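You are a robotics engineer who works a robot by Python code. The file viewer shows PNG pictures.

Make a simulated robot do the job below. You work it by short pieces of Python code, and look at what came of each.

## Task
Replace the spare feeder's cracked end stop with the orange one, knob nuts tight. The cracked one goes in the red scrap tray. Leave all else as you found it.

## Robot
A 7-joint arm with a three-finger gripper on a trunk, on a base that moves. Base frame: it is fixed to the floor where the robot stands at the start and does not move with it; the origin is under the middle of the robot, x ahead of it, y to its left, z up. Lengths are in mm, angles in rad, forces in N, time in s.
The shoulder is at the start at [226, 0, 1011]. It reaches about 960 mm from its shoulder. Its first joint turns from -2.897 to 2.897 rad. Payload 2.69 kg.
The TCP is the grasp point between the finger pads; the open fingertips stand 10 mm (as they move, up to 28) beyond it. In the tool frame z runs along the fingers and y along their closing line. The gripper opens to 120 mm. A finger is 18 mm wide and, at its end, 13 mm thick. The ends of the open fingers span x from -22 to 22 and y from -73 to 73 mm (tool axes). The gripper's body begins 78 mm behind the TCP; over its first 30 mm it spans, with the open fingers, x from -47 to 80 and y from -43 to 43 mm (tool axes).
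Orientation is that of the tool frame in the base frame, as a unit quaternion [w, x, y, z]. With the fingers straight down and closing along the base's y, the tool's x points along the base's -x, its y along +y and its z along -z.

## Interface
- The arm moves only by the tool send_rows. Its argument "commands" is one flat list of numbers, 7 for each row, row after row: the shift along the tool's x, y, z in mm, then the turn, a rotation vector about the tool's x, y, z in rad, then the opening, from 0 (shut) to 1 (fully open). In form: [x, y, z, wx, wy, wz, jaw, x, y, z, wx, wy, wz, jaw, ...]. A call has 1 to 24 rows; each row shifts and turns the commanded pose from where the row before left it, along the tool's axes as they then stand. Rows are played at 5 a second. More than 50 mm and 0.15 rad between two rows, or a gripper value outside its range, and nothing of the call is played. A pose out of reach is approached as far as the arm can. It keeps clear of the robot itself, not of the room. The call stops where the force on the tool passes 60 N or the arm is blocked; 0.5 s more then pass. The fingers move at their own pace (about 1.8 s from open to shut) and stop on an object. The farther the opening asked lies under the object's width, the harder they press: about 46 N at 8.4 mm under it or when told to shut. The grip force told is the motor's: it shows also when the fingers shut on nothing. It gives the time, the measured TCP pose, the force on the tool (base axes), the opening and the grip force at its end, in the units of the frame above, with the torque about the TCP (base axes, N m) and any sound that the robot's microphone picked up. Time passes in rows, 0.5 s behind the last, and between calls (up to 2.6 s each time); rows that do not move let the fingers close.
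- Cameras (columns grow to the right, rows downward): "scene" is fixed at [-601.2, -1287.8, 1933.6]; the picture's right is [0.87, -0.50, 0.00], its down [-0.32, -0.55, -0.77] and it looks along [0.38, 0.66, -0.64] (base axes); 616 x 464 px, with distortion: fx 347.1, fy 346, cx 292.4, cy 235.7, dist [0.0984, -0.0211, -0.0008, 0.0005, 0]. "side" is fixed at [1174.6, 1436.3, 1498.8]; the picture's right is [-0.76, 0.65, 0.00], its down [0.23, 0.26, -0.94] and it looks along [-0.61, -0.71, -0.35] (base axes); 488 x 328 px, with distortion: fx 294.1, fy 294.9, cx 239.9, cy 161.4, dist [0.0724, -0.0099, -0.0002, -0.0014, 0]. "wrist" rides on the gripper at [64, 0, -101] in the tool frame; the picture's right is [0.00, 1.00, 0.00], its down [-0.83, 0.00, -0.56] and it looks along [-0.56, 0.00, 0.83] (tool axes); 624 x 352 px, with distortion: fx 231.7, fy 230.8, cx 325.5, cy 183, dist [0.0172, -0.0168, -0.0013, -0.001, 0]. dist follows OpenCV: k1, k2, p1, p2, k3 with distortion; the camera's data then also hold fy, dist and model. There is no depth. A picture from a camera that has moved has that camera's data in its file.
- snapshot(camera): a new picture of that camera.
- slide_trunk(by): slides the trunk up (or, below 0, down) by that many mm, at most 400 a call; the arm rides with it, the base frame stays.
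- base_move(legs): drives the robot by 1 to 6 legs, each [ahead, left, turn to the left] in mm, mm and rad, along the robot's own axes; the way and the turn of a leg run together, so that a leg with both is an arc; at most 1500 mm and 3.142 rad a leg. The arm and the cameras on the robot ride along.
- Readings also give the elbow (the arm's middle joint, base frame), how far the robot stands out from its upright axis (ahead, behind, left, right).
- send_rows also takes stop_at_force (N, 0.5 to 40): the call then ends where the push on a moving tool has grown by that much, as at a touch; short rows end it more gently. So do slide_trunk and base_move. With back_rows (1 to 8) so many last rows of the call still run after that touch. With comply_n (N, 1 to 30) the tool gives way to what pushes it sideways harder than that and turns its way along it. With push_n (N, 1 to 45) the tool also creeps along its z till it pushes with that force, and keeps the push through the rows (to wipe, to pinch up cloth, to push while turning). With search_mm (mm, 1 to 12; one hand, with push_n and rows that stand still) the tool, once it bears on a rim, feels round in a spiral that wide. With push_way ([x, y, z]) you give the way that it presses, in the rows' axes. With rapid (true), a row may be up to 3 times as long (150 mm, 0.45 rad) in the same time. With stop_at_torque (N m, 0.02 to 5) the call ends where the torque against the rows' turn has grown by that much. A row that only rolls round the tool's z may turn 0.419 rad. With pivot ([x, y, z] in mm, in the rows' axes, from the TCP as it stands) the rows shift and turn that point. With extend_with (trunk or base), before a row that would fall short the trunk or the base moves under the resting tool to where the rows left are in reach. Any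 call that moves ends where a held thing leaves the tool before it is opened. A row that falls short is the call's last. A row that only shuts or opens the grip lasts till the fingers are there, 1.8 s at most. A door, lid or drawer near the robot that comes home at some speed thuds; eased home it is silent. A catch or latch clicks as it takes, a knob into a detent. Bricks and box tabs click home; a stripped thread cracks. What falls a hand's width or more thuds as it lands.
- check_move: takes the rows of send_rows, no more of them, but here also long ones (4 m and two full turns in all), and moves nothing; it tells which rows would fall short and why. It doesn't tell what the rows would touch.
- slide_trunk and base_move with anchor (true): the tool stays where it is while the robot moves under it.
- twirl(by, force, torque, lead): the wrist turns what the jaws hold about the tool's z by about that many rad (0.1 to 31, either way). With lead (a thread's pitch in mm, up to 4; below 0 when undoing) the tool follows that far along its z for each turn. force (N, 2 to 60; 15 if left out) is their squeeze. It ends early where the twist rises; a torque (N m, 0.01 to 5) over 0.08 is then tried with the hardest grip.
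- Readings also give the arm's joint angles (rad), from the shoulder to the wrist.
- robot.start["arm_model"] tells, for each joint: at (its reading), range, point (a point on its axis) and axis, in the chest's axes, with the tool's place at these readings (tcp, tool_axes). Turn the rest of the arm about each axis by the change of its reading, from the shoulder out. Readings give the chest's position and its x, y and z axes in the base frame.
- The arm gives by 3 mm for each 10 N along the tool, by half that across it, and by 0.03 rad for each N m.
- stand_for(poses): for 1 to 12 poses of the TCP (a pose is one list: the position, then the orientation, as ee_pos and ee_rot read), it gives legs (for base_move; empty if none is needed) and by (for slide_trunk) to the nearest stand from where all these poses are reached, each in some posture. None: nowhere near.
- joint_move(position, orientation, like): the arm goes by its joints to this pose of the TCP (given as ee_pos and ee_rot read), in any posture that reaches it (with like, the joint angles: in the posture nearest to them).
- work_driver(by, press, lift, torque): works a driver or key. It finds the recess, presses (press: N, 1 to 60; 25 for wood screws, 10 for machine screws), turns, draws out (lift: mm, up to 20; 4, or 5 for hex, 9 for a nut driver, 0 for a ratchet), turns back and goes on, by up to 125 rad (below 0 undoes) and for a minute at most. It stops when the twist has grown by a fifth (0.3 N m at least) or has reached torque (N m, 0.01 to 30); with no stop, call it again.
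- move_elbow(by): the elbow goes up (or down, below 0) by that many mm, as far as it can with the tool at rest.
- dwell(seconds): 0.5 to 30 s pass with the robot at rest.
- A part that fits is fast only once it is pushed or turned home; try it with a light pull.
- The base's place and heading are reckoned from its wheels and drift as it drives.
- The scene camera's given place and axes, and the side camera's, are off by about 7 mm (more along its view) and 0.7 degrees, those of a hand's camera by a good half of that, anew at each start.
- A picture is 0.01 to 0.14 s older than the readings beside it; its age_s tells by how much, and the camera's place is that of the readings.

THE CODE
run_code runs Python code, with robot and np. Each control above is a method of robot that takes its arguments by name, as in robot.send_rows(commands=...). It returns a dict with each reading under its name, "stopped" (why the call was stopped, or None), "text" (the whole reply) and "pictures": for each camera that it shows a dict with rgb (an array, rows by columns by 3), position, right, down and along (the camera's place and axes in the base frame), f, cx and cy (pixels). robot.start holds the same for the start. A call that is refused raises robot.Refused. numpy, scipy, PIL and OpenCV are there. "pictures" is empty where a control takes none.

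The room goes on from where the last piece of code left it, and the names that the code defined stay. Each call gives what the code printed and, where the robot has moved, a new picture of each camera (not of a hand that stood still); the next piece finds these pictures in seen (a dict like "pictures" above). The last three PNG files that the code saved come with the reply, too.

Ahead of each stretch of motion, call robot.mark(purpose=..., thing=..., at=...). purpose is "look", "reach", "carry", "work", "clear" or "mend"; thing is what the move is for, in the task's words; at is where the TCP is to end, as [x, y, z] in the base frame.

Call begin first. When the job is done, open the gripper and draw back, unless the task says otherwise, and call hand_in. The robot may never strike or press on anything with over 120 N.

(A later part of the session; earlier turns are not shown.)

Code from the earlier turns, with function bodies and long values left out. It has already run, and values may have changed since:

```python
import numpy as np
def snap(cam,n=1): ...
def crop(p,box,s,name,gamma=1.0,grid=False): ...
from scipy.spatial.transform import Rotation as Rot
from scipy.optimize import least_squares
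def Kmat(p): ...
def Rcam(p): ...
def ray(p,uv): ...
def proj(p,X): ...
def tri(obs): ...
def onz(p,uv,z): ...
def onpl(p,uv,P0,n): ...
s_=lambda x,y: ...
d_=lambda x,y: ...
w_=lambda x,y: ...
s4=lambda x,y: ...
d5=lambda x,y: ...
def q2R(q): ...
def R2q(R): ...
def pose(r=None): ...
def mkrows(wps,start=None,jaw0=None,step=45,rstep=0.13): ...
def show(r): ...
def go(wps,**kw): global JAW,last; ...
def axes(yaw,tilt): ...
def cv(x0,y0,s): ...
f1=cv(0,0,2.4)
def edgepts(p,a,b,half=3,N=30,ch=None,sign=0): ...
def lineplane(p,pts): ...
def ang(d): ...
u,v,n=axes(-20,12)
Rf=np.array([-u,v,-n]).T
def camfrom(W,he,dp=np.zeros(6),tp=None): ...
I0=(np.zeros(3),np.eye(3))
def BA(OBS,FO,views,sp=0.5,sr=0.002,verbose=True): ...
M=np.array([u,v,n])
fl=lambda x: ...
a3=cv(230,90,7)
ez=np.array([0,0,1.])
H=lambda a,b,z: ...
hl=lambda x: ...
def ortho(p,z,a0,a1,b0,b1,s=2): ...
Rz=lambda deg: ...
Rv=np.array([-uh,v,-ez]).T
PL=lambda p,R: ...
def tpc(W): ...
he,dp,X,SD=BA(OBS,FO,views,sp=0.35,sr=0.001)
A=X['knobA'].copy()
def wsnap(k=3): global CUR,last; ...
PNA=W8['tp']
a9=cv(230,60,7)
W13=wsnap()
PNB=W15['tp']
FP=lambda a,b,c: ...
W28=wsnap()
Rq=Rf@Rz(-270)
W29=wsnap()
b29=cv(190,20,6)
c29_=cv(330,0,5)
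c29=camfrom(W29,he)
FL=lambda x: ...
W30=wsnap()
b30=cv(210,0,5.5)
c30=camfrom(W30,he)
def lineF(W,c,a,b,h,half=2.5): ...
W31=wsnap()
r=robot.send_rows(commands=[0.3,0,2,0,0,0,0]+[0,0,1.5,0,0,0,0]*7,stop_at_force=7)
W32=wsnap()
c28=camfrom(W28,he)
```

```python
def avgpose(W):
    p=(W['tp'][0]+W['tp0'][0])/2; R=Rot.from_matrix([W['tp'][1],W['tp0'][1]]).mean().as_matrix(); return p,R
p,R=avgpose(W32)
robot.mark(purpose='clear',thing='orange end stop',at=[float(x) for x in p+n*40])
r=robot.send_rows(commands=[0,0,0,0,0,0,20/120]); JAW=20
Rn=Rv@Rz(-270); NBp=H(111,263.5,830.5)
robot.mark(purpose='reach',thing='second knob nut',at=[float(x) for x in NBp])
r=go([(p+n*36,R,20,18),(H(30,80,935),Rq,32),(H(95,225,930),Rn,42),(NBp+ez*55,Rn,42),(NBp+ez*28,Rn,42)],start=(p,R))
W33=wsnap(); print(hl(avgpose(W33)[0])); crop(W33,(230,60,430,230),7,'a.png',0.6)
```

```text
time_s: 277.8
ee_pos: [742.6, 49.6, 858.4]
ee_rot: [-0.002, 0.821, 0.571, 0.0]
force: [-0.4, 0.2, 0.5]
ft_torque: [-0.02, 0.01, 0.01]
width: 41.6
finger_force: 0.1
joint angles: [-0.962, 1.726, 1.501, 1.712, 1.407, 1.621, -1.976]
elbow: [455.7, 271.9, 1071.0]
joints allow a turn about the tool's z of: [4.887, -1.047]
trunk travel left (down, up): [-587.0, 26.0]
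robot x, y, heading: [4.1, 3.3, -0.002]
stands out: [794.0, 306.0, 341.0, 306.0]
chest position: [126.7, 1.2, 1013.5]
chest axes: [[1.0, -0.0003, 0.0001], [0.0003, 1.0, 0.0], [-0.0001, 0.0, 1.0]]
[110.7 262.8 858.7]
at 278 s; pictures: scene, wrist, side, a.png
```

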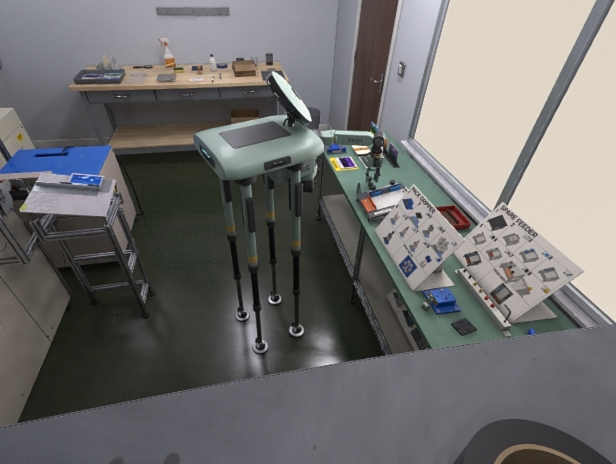

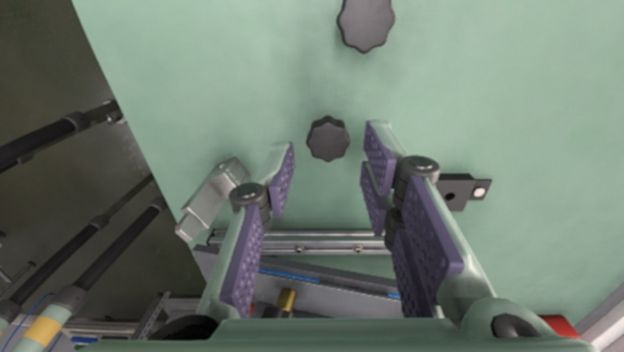

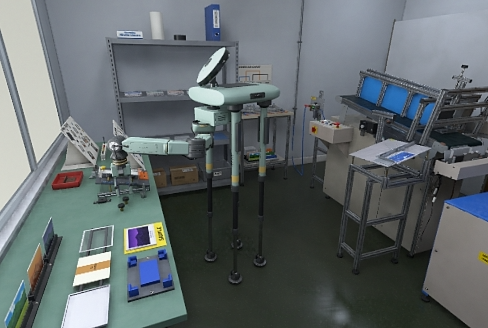

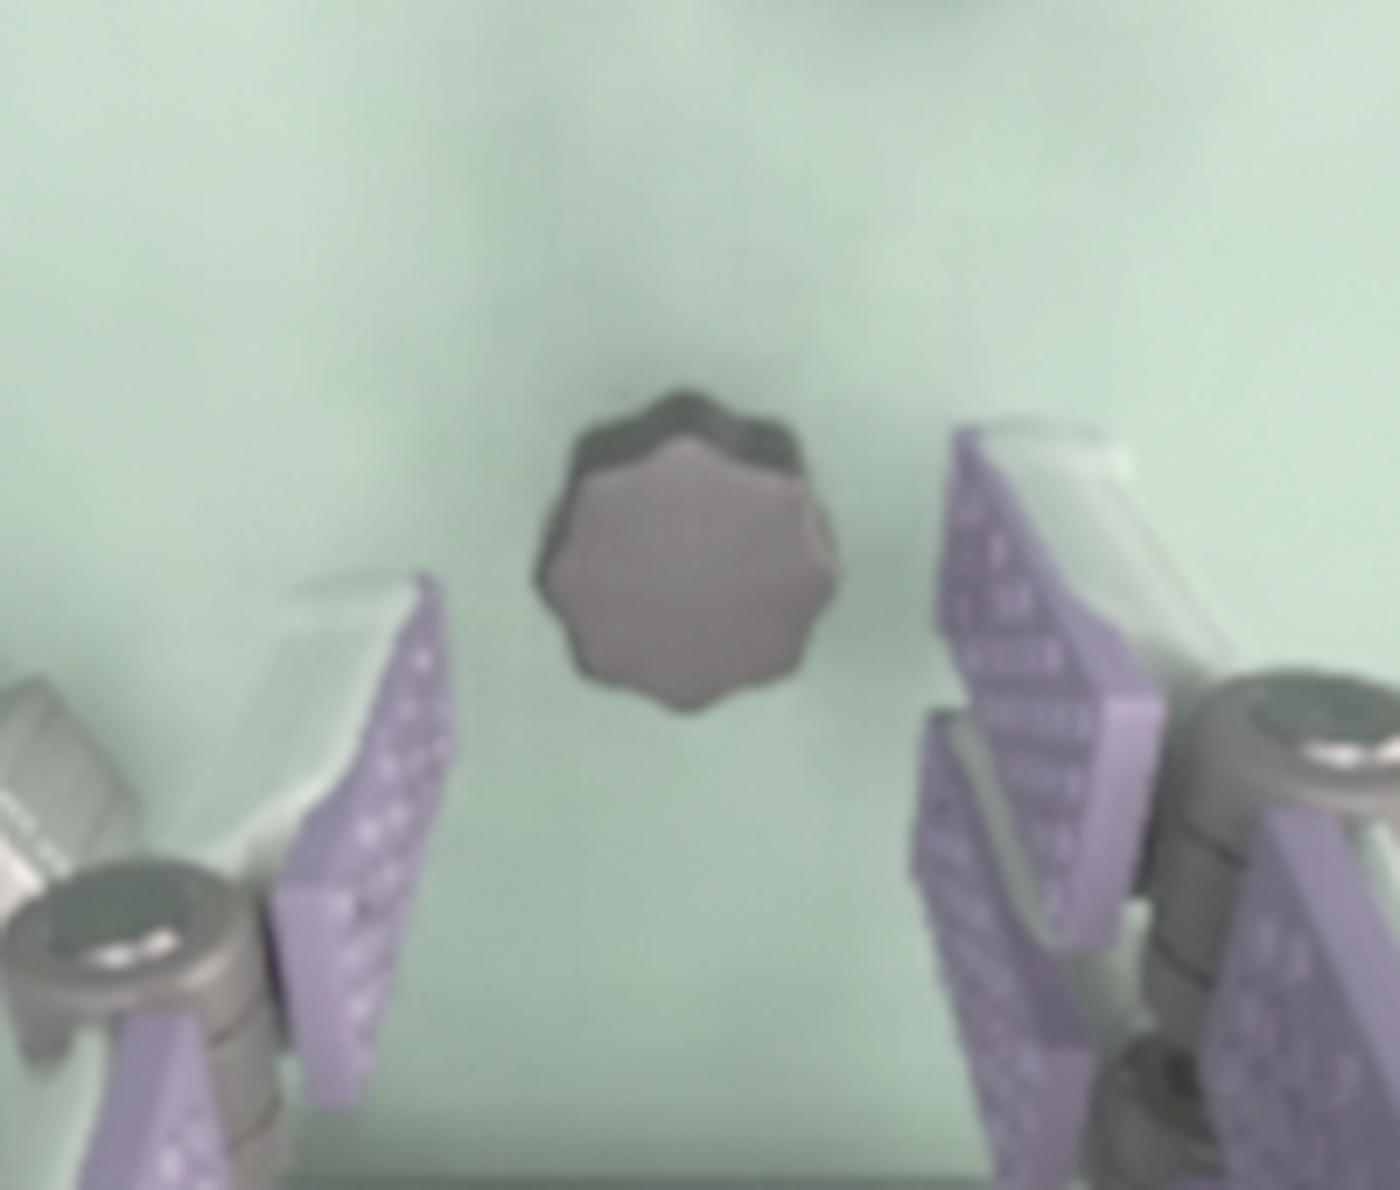

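```python
ct=camfrom(W33,he,tp=I0)
ref=onz(ct,a3(692,508),18.8)
dz=avgpose(W33)[0][2]-830.4
k=onz(ct,a9(688,581),18.8+dz); d=k-ref; print(ref,k,d)
r=robot.send_rows(commands=[float(d[0]),float(d[1]),12,0,0,0,41/120, 0,0,10,0,0,0,39/120, 0,0,float(d[2]-22),0,0,0,37/120],stop_at_force=5); last=r; print(r['text'])
W34=wsnap(); print(hl(avgpose(W34)[0])); crop(W34,(230,90,430,230),7,'a.png',0.6)
```

```text
[-0.52340054  0.03573781 18.8       ] [-7.76303282e-01 -1.66228314e-02  4.71423368e+01] [-0.25290274 -0.05236064 28.34233677]
time_s: 279.7
ee_pos: [742.1, 49.0, 830.1]
ee_rot: [-0.002, 0.821, 0.571, -0.001]
force: [-0.6, 0.2, 0.6]
ft_torque: [0.02, 0.01, 0.04]
width: 36.7
finger_force: 0.7
joint angles: [-0.963, 1.693, 1.543, 1.728, 1.447, 1.583, -1.983]
elbow: [460.9, 273.7, 1059.8]
joints allow a turn about the tool's z of: [4.887, -1.047]
trunk travel left (down, up): [-587.0, 26.0]
robot x, y, heading: [4.1, 3.3, -0.002]
stands out: [794.0, 306.0, 343.0, 306.0]
chest position: [126.8, 1.2, 1013.4]
chest axes: [[1.0, -0.0003, 0.0], [0.0003, 1.0, 0.0], [0.0, 0.0, 1.0]]
[110.6 262.  829.8]
at 280 s; pictures: scene, wrist, side, a.png
```

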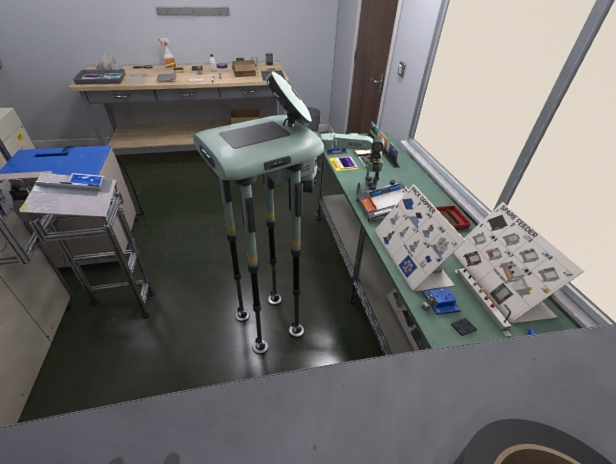

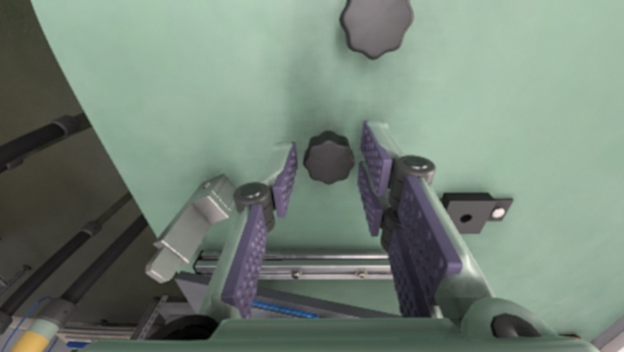

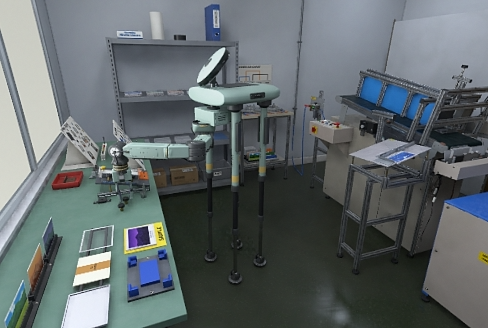

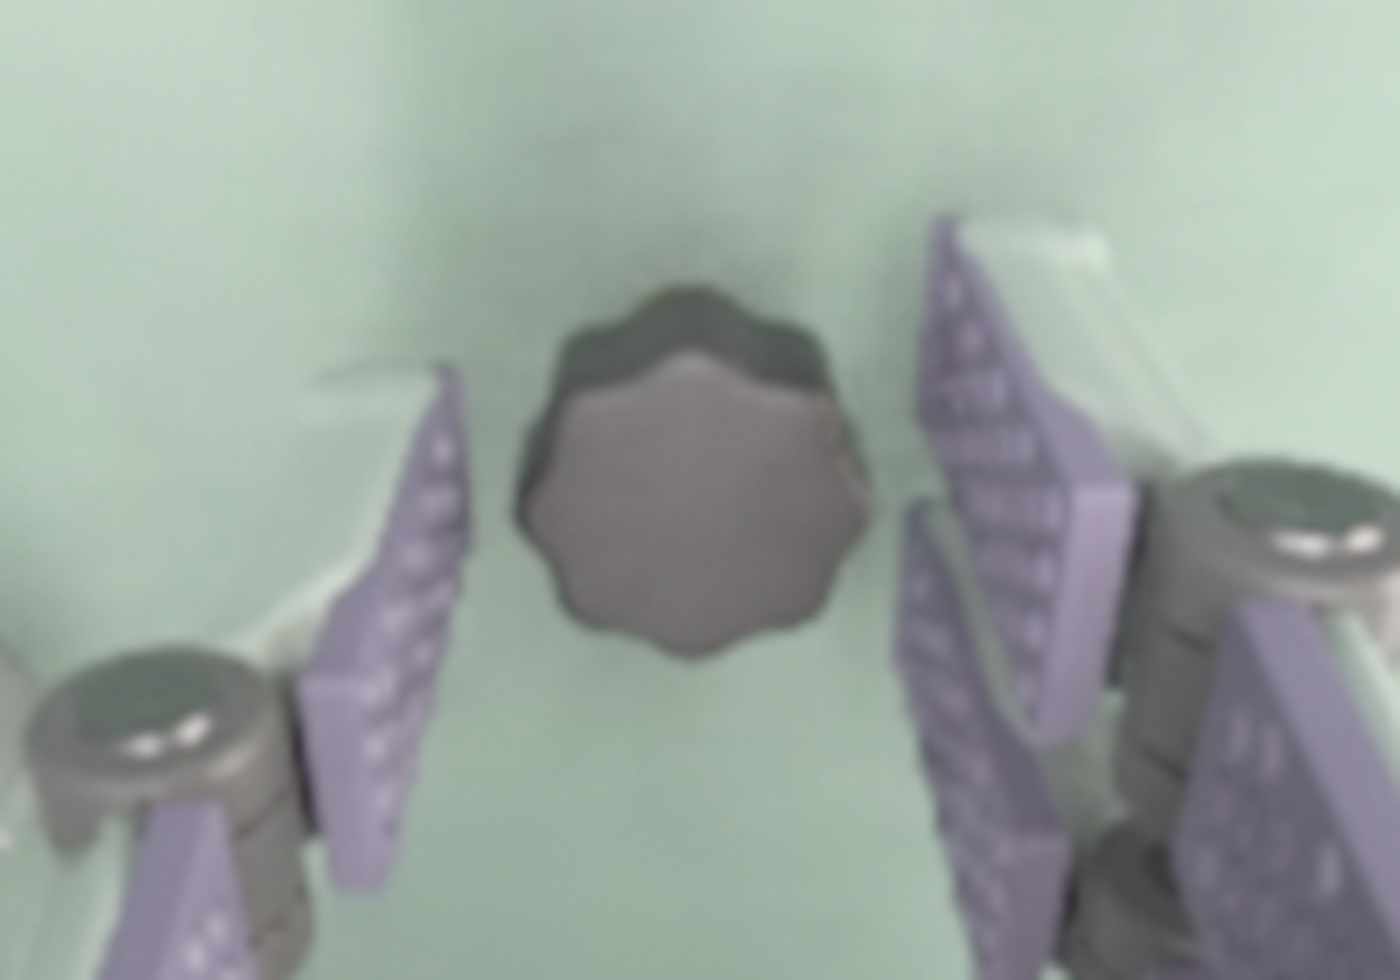

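```python
r=robot.send_rows(commands=[0,0,0,0,0,0,0]); last=r; JAW=0; print(r['width'],r['finger_force'],r['force'])
p,R=avgpose(W34)
robot.mark(purpose='carry',thing='second knob nut',at=[float(x) for x in FP(-1.2,62.3,24)])
r=go([(p+ez*45,R,0,23),(H(95,240,940),Rn,0),(H(10,110,950),Rq,0),(FP(-1.2,62.3,62),Rq,0),(FP(-1.2,62.3,42),Rq,0,10)],start=(p,R))
W35=wsnap(); print(M@(avgpose(W35)[0]-A),np.degrees(Rot.from_matrix(Rq.T@avgpose(W35)[1]).as_rotvec())); crop(W35,(250,70,430,260),7,'a.png',0.7); crop(W13,(250,70,430,260),7,'b.png',0.7)
```

```text
28.2 35.1 [-0.1, 0.1, -0.6]
time_s: 283.5
ee_pos: [561.8, -96.7, 900.5]
ee_rot: [0.087, 0.813, 0.573, 0.06]
force: [-0.3, -0.6, -0.2]
ft_torque: [0.03, 0.01, -0.01]
width: 28.2
finger_force: 45.8
joint angles: [-1.021, 1.881, 1.271, 2.41, 1.332, 1.431, -2.674]
elbow: [435.8, 270.9, 1130.9]
joints allow a turn about the tool's z of: [5.76, -0.349]
trunk travel left (down, up): [-587.0, 26.0]
robot x, y, heading: [4.1, 3.3, -0.002]
stands out: [598.0, 306.0, 338.0, 306.0]
chest position: [126.3, 1.1, 1010.3]
chest axes: [[1.0, -0.0003, 0.0], [0.0003, 1.0, 0.0], [0.0, 0.0, 1.0]]
[ 0.06669276 63.29492539 41.54672379] [-0.12686474 -0.04379341 -0.36240193]
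at 283 s; pictures: scene, wrist, side, a.png, b.png
```

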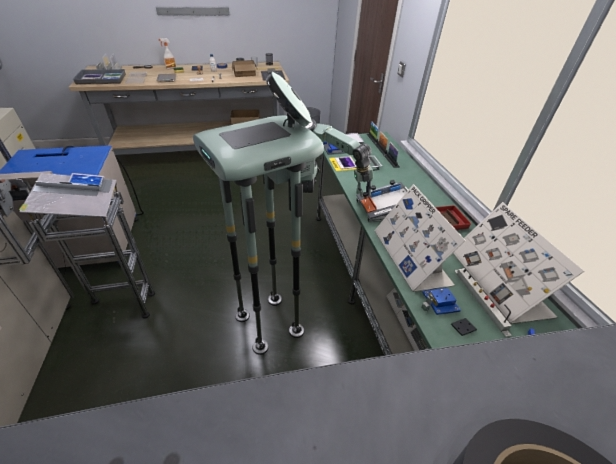

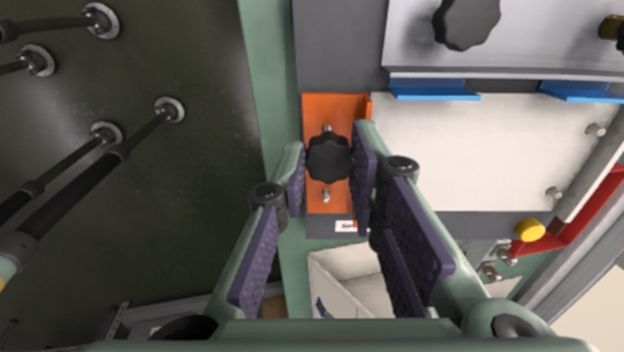

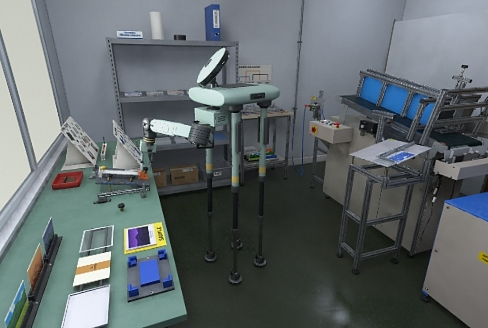

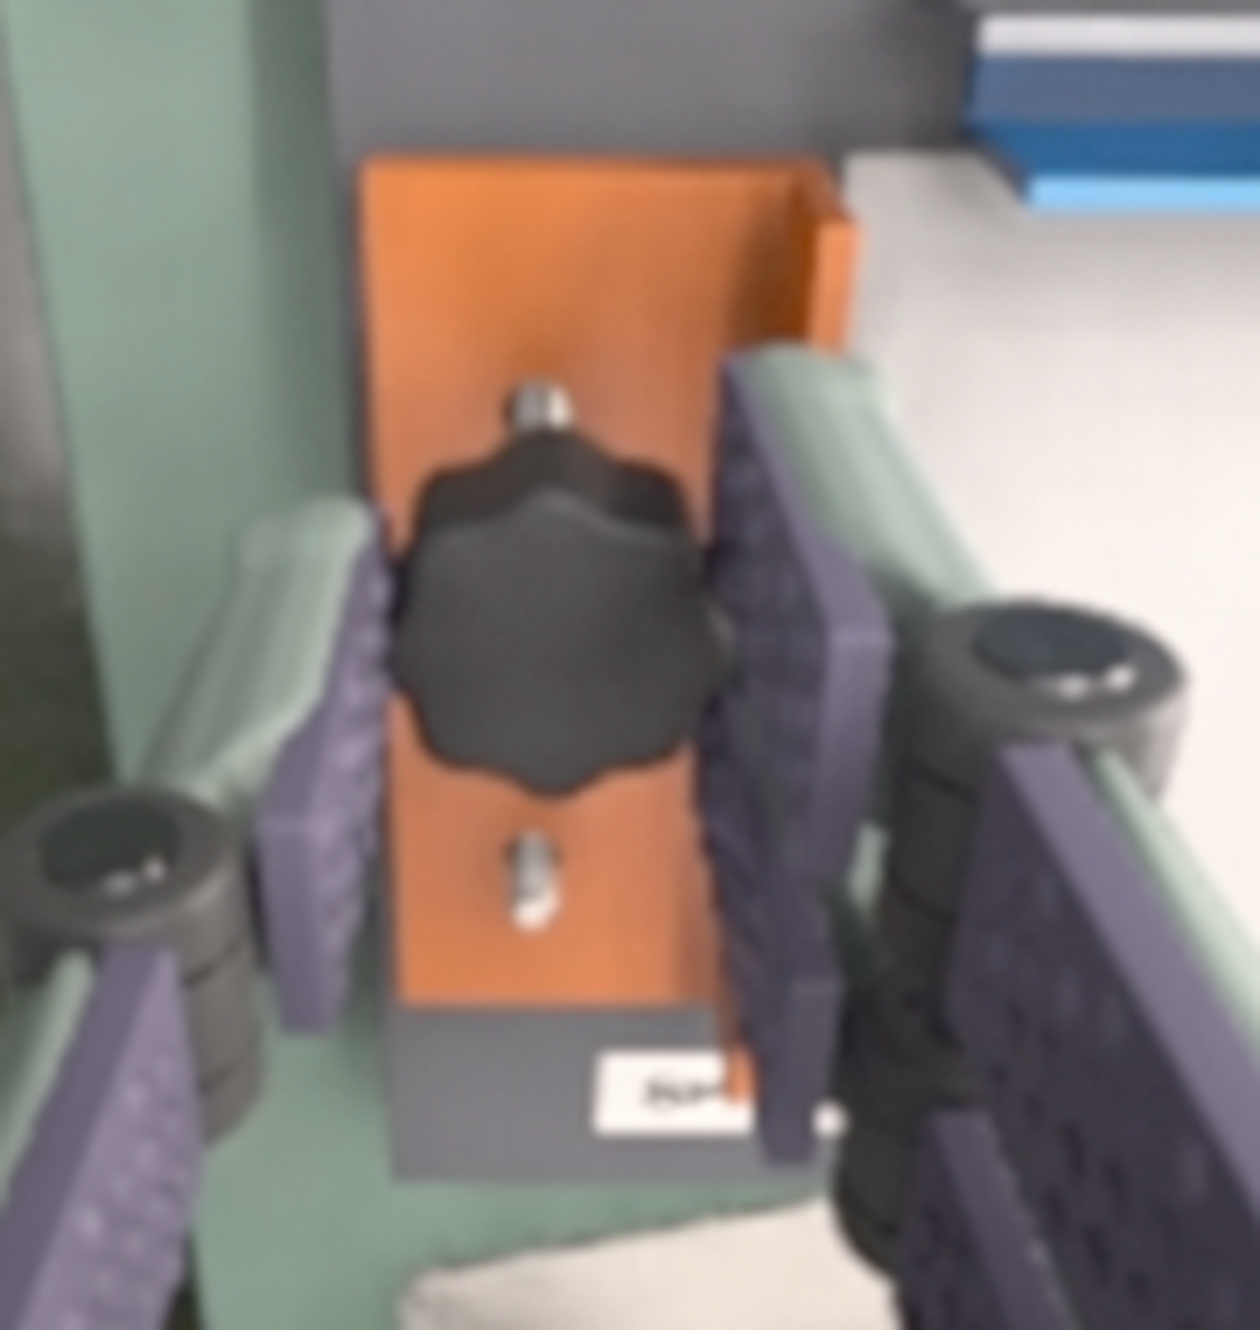

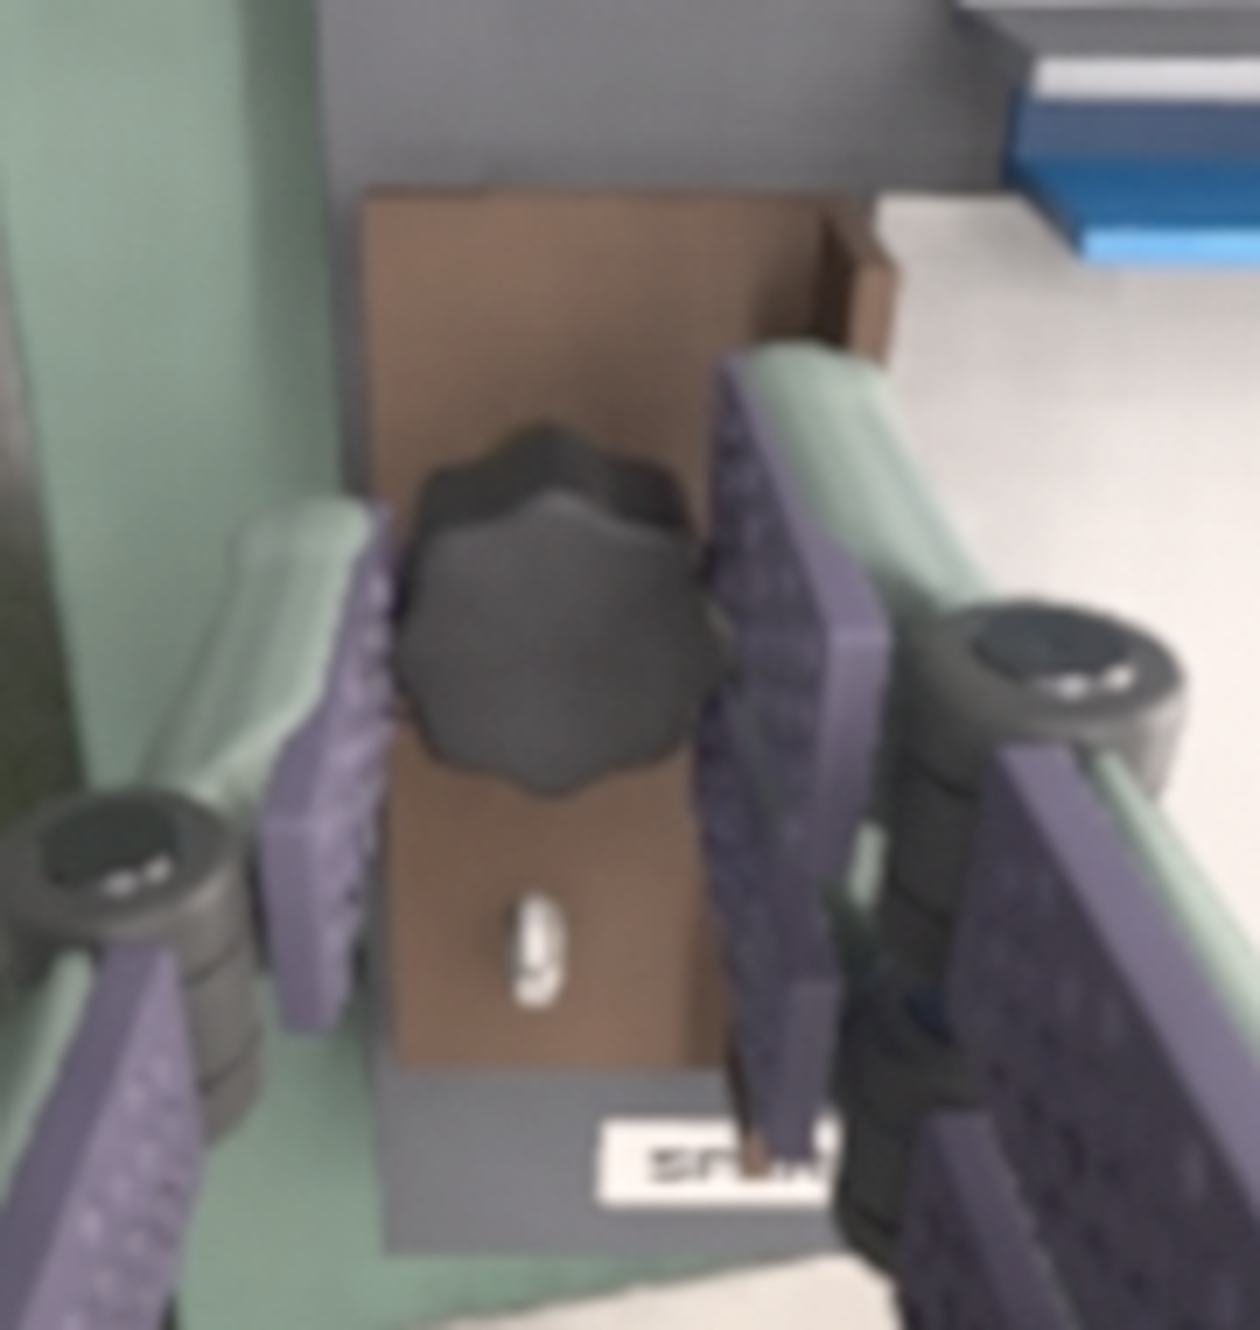

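```python
e7=cv(250,70,7)
def relpose(Wr,nr,pairs,W):
    c=camfrom(Wr,he,tp=I0); P=np.array([onz(c,a,nr-h) for a,b,h in pairs])
    def res(x):
        Q=Rot.from_rotvec(x[3:]).apply(P)+x[:3]
        return np.concatenate([(proj(c,Q)-np.array([b for a,b,h in pairs])).ravel()/0.3,x[3:5]/0.005])
    s=least_squares(res,np.zeros(6)); return s.x,s.fun
pairs=[(e7(877,195),e7(845,154),-34),(e7(385,1255),e7(392,1182),-38),(e7(598,1206),e7(594,1135),-37.5),(e7(601,1121),e7(597,1052),-37.5),(e7(1036,60),e7(981,17),-4.5),(e7(1082,243),e7(1028,192),-12),(e7(537,990),e7(534,915),-19),((567.5,203.5),(554,193.5),-27),((540.5,242),(532,232),-26)]
x,f=relpose(W13,27.3,pairs[:7],W35); print(x[:3].round(2),np.degrees(x[3:]).round(2),f.round(1))
print('stud axis pt at tip',Rot.from_rotvec(x[3:]).apply([-0.5,0,46])+x[:3])
ct=camfrom(W35,he,tp=I0)
print('hole B',onz(ct,e7(540,412),41.8+33.5),'hole A',onz(ct,e7(533,850),41.8+33.5),'tip A',onz(ct,e7(534,915),41.8+19))
```

```text
[ 0.52 -0.88 14.07] [-0.08 -0.02 -0.37] [-0.2 -0.3 -0.1  1.   0.4 -0.1 -0.1 -0.6 -0.4  0.7  0.8 -0.3 -0.4 -0.5
 -0.3 -0.1]
stud axis pt at tip [ 4.48040103e-03 -8.18100502e-01  6.00665802e+01]
hole B [-1.31644421 -0.63676176 75.3       ] hole A [-62.92892392  -1.43303716  75.3       ] tip A [-62.61884727  -1.33755773  60.8       ]
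at 283 s; pictures: none, as the robot has not moved
```

```python
r=robot.send_rows(commands=[-0.2,-0.7,5,0,0,0,0]+[0,0,2,0,0,0,0]*9,stop_at_force=4); last=r; print(r['text'])
W36=wsnap(); print(M@(avgpose(W36)[0]-A), CUR[1].T@np.array(r['force'])); crop(W36,(250,70,430,260),7,'a.png',0.7)
```

```text
time_s: 286.0
ee_pos: [565.6, -98.9, 880.9]
ee_rot: [0.086, 0.813, 0.573, 0.059]
force: [0.5, 1.3, 1.2]
ft_torque: [0.07, 0.02, 0.03]
width: 28.2
finger_force: 45.5
joint angles: [-1.007, 1.871, 1.332, 2.421, 1.386, 1.403, -2.688]
elbow: [439.5, 267.9, 1124.8]
joints allow a turn about the tool's z of: [5.585, -0.349]
trunk travel left (down, up): [-588.0, 26.0]
robot x, y, heading: [4.1, 3.3, -0.002]
stands out: [601.0, 306.0, 337.0, 306.0]
chest position: [126.3, 1.1, 1010.2]
chest axes: [[1.0, -0.0004, 0.0], [0.0004, 1.0, 0.0], [0.0, 0.0, 1.0]]
stopped in row 10: the force on the tool changed by as much as was asked; the commanded pose now lies on the row's line, as far along as the tool got
[-0.37733641 62.74083501 21.9199508 ] [ 1.39299876  0.28152198 -1.16631893]
at 286 s; pictures: scene, wrist, side, a.png
```

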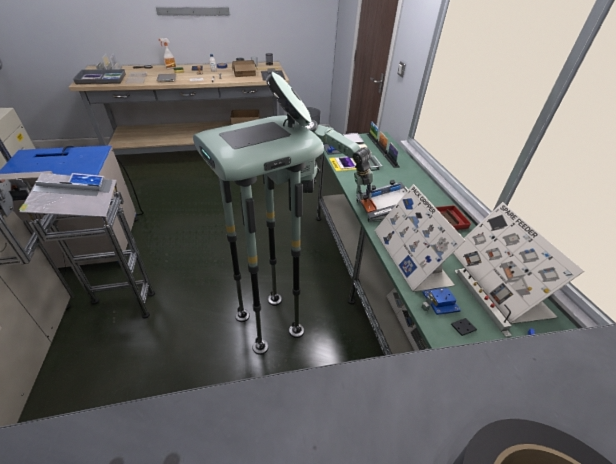

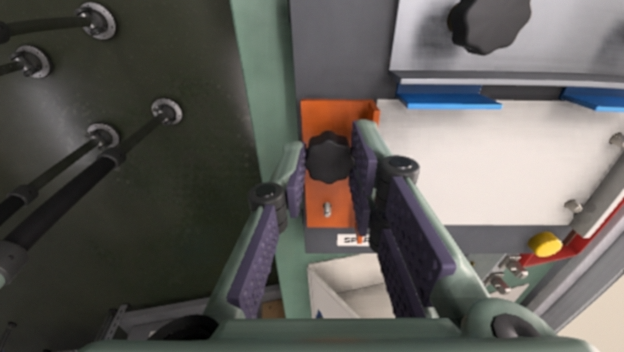

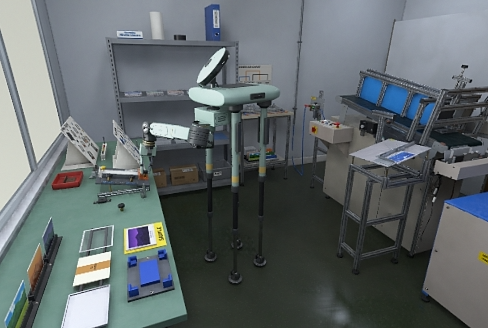

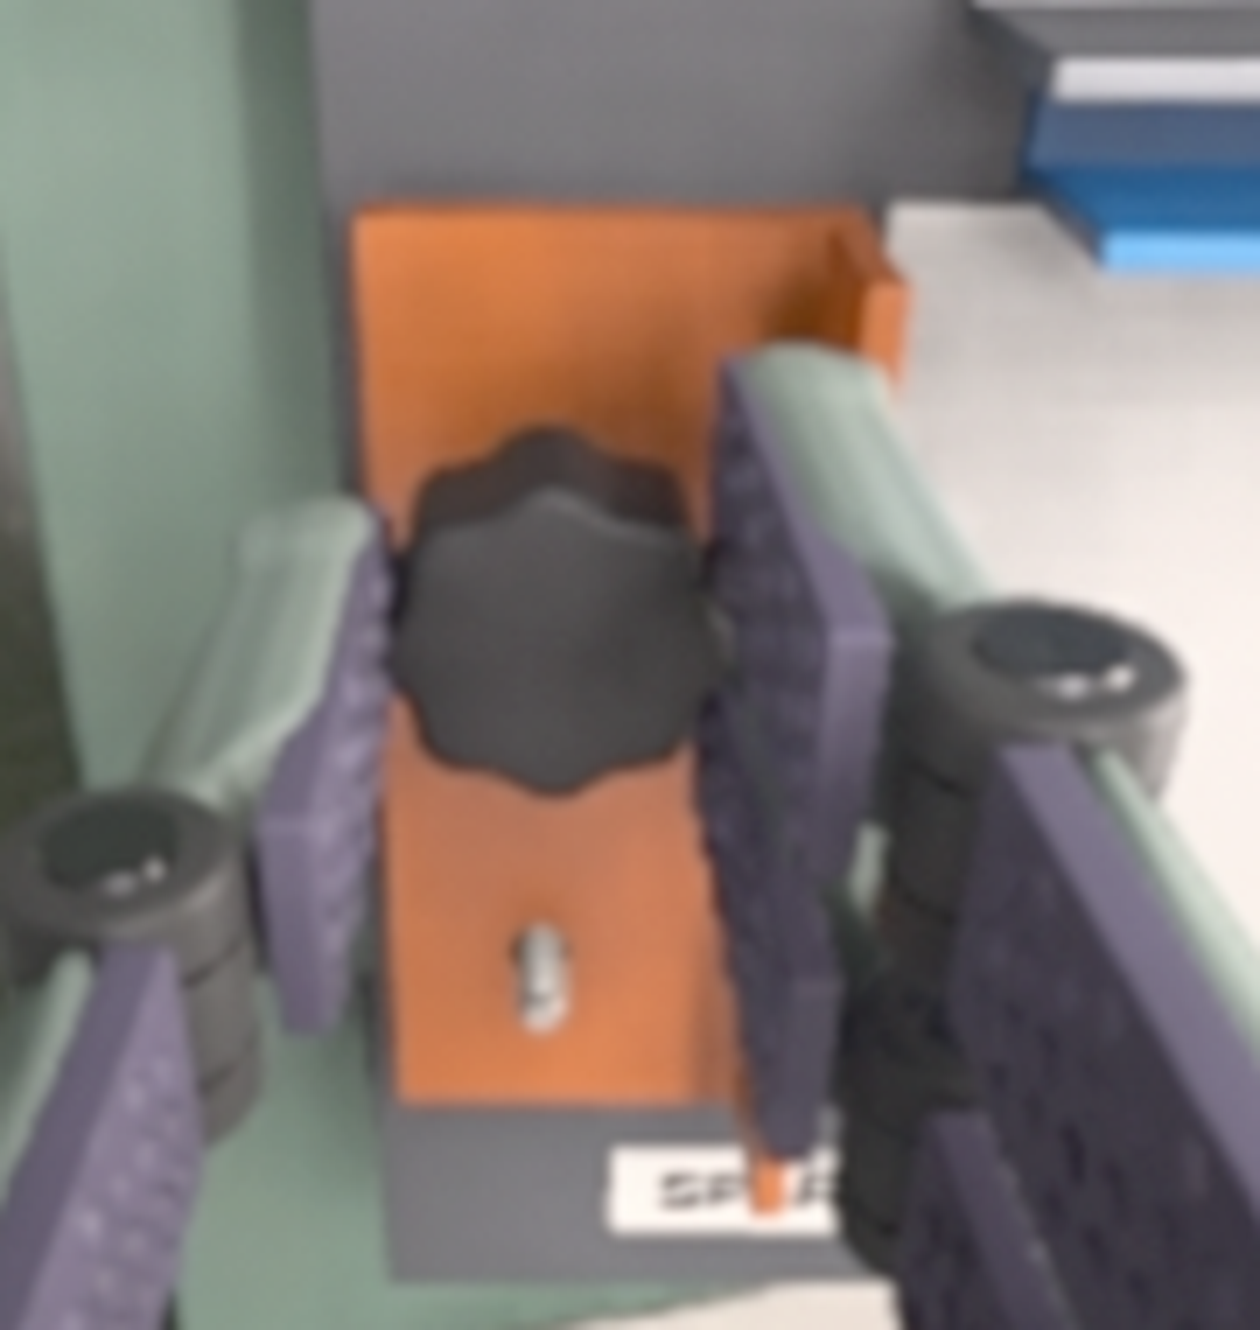

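```python
robot.mark(purpose='work',thing='second knob nut',at=[float(x) for x in FP(-0.5,62.5,18.3)])
r=robot.twirl(by=31,force=20,torque=1.0,lead=1.0); last=r; print(r['text'])
W37=wsnap(); print(M@(avgpose(W37)[0]-A), np.degrees(Rot.from_matrix(Rf.T@CUR[1]).as_rotvec())); crop(W37,(230,90,430,230),7,'a.png',0.6)
```

```text
time_s: 345.2
ee_pos: [565.4, -98.4, 876.3]
ee_rot: [0.105, 0.42, 0.901, 0.006]
force: [0.3, -0.7, 1.1]
mean force: [0.21, -0.07, -0.07]
ft_torque: [0.0, -0.02, -0.03]
width: 41.7
finger_force: 0.1
joint angles: [-0.977, 1.745, 1.304, 2.421, 1.442, 1.517, 2.539]
elbow: [450.4, 273.8, 1081.8]
trunk travel left (down, up): [-588.0, 26.0]
robot x, y, heading: [4.1, 3.3, -0.002]
stands out: [610.0, 306.0, 336.0, 306.0]
chest position: [126.3, 1.1, 1009.8]
chest axes: [[1.0, -0.0003, 0.0], [0.0003, 1.0, 0.0], [0.0, 0.0, 1.0]]
fingers rolled: 20.944
strokes: 7
[-1.97249325 62.81060751 17.56448616] [ 0.24038528 -0.04946153 30.02285124]
at 345 s; pictures: scene, wrist, side, a.png
```

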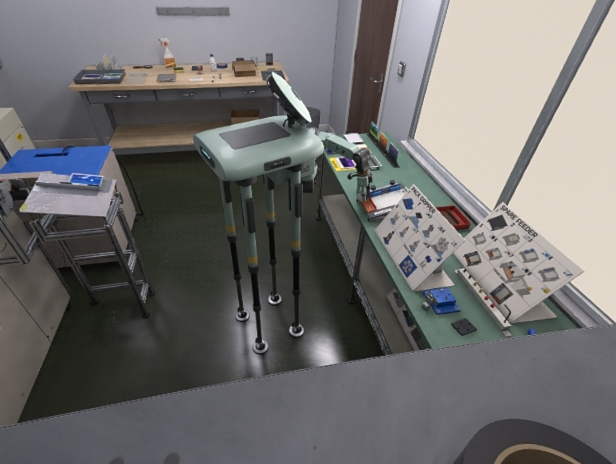

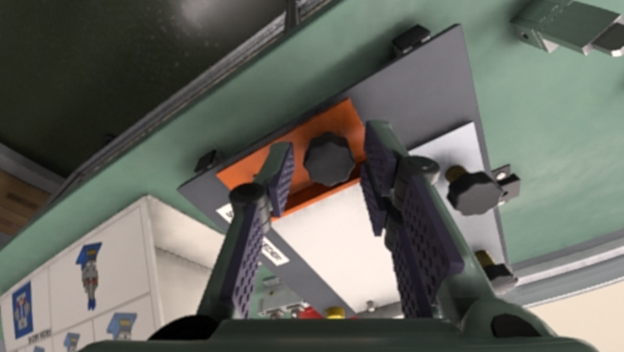

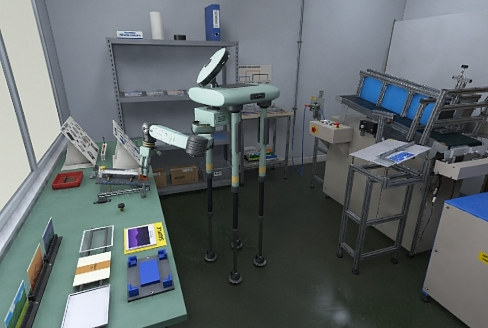

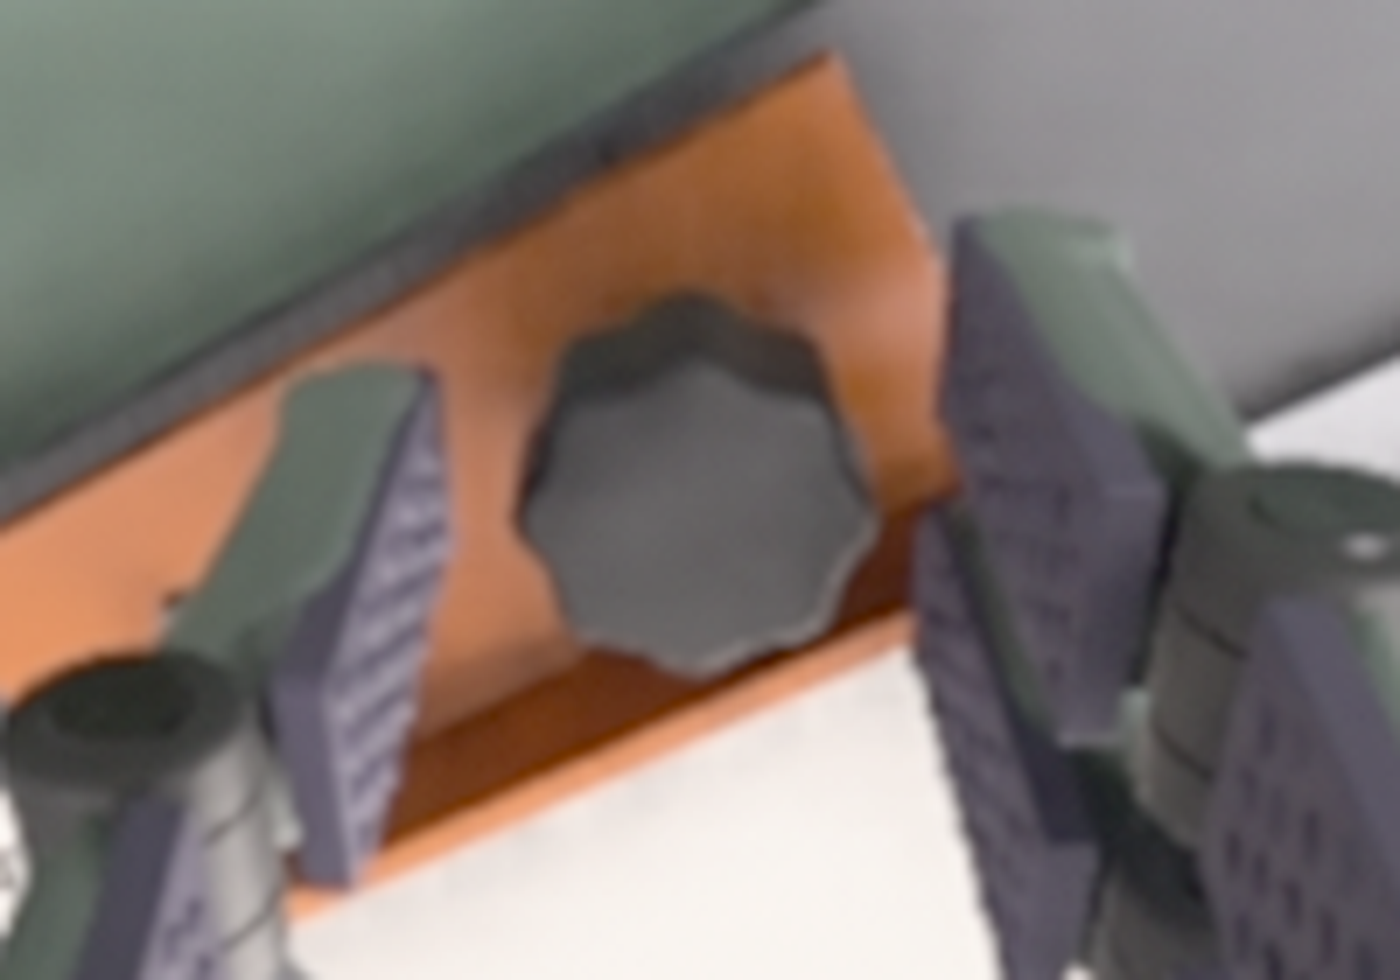

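```python
ct=camfrom(W37,he,tp=I0)
def knobfit(pts,Rk=None):
    def res(x):
        a=x[3]+np.arange(8)*np.pi/4; r=Rk or x[4]
        P=np.c_[x[0]+r*np.cos(a),x[1]+r*np.sin(a),np.full(8,x[2] if Rk else 18.8)]
        return (proj(ct,P)-np.array(pts)).ravel()
    return least_squares(res,[0,0,18.8,0,15]).x
k0=knobfit([a3(692,347),a3(825,395),a3(872,512),a3(818,622),a3(692,662),a3(568,622),a3(518,512),a3(562,395)]); print('W34',k0.round(2))
k1=knobfit([a3(698,357),a3(828,402),a3(880,525),a3(825,640),a3(698,678),a3(570,637),a3(517,522),a3(565,402)],k0[4]); print('now',k1.round(2))
crop(W37,(170,10,500,280),4.5,'a.png',0.6)
```

```text
W34 [  -1.04    0.15 -149.53   -0.     15.2 ]
now [-0.25  0.45 15.33 -0.   15.  ]
at 345 s; pictures: a.png
```

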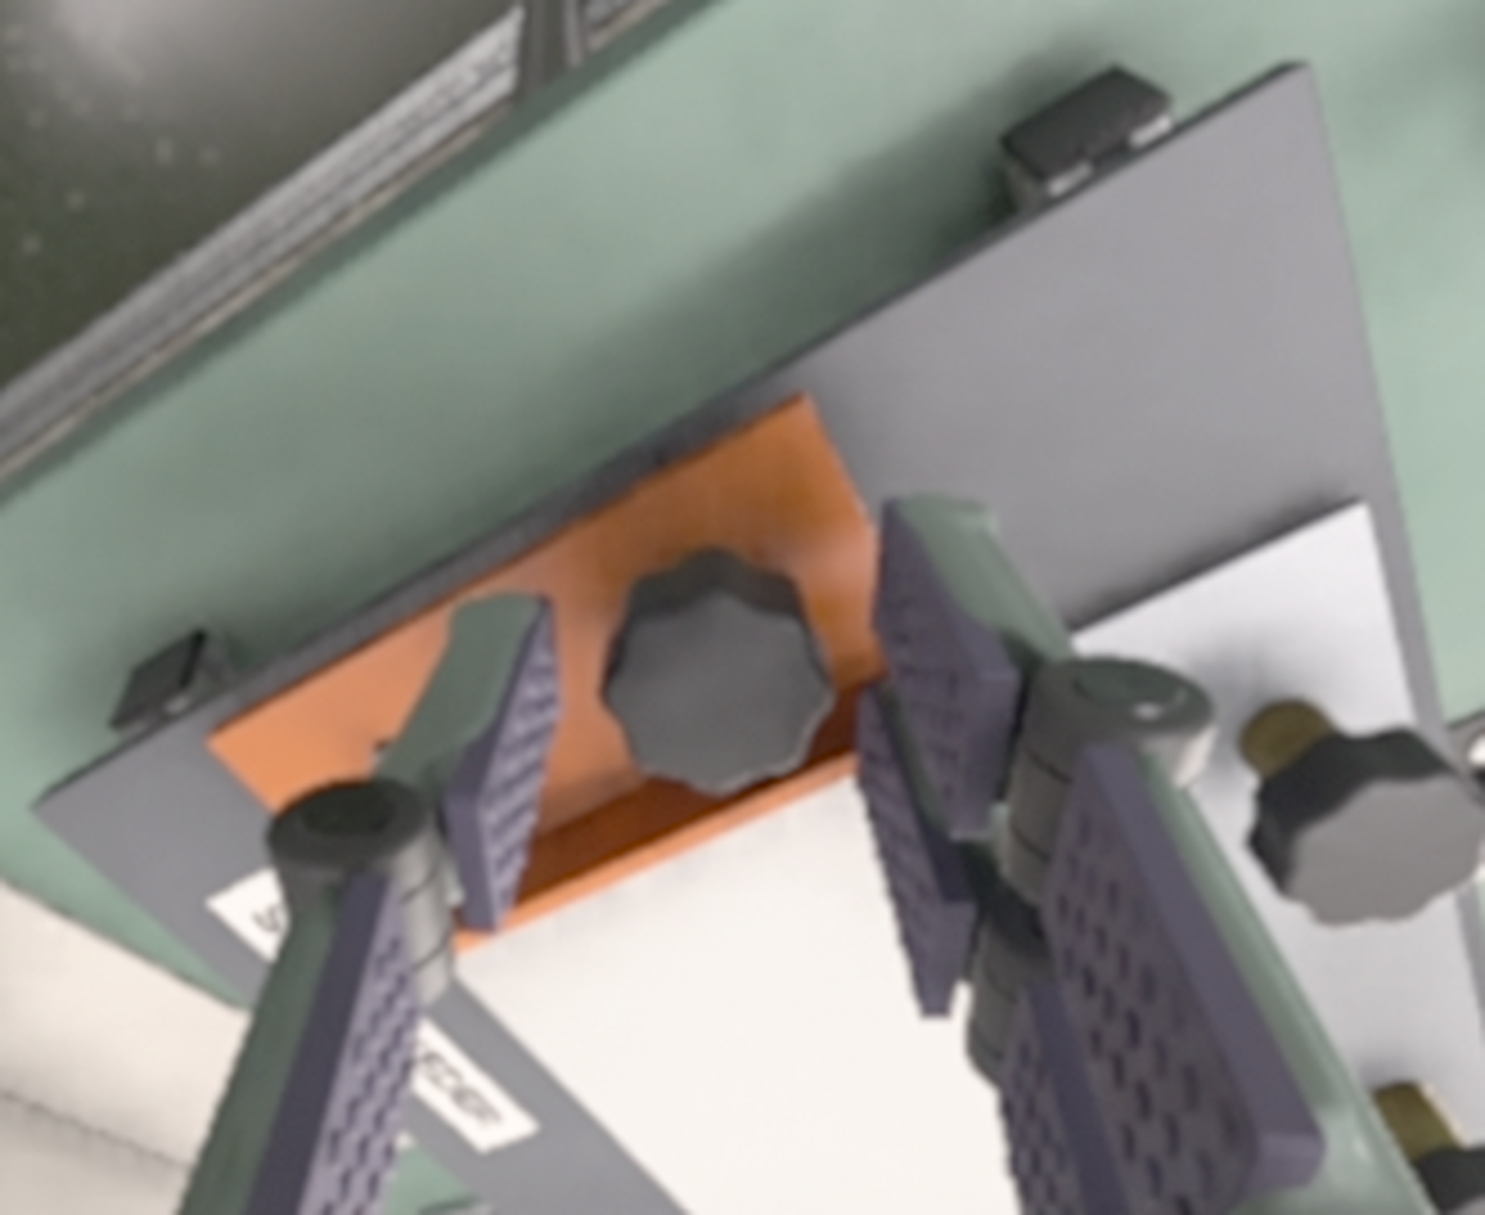

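```python
h37=cv(170,10,4.5)
def pnp(W,obs):
    p0,R0=avgpose(W)
    def res(x):
        c=camfrom(W,he,x,tp=(p0,R0))
        return np.concatenate([((proj(c,np.array([a for a,b in obs]))-np.array([b for a,b in obs]))/0.4).ravel(),x[3:]/0.004])
    s=least_squares(res,np.zeros(6)); return p0+s.x[:3],R0@Rot.from_rotvec(s.x[3:]).as_matrix(),s.fun
p,R,f=pnp(W37,[(X['deck0'],h37(33,806)),(X['deck1'],h37(1311,63)),(X['lab0'],h37(205,902)),(X['lab3'],h37(539,1129))])
print(M@(p-A),f.round(1),'knob top',M@(p+R@k1[:3]-A))
c=camfrom(W37,he,tp=(p,R)); print([FL(onpl(c,h37(*q),FP(0,0,-33.5),n)) for q in [(207,743),(808,396)]], 'knob by axis', FL(onpl(c,a3(698,520),FP(0,62.4,0),R[:,0])))
```

```text
[-1.37225413 62.2606676  17.20161189] [ 1.  -0.9 -0.2 -0.  -1.6  0.4  1.   0.6 -0.3 -0.8 -0.4] knob top [-0.87271006 62.43880501  1.86853322]
[array([-18.7 , -27.77, -33.5 ]), array([-19.2 ,  87.68, -33.5 ])] knob by axis [-0.16 62.11 -0.41]
at 345 s; pictures: none, as the robot has not moved
```

```python
r=robot.send_rows(commands=[0,0.3,-2,0,0,0,41.7/120])
r=robot.twirl(by=16,force=20,torque=1.0,lead=1.0); last=r; print(r['text'])
W38=wsnap(); print(M@(avgpose(W38)[0]-A), np.degrees(Rot.from_matrix(Rf.T@CUR[1]).as_rotvec())); crop(W38,(230,90,430,230),7,'a.png',0.6)
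```

```text
time_s: 388.5
ee_pos: [564.8, -98.4, 880.9]
ee_rot: [0.094, -0.041, 0.994, -0.044]
force: [-0.6, 0.2, -0.1]
mean force: [0.0, 0.42, -0.09]
ft_torque: [-0.02, -0.02, -0.03]
width: 41.0
finger_force: 0.1
joint angles: [-1.0, 1.812, 1.314, 2.419, 1.403, 1.452, 1.599]
elbow: [443.7, 272.6, 1104.2]
trunk travel left (down, up): [-587.0, 26.0]
robot x, y, heading: [4.1, 3.3, -0.002]
stands out: [595.0, 306.0, 339.0, 306.0]
chest position: [126.3, 1.1, 1009.8]
chest axes: [[1.0, -0.0003, 0.0], [0.0003, 1.0, 0.0], [0.0, 0.0, 1.0]]
fingers rolled: 4.992
strokes: 5
stopped: it turns too hard, or the strokes slip, at about 0.78 N m
[-1.31008845 62.38034818 21.72744874] [  0.66681103   0.21773105 -24.69863203]
at 389 s; pictures: scene, wrist, side, a.png
```

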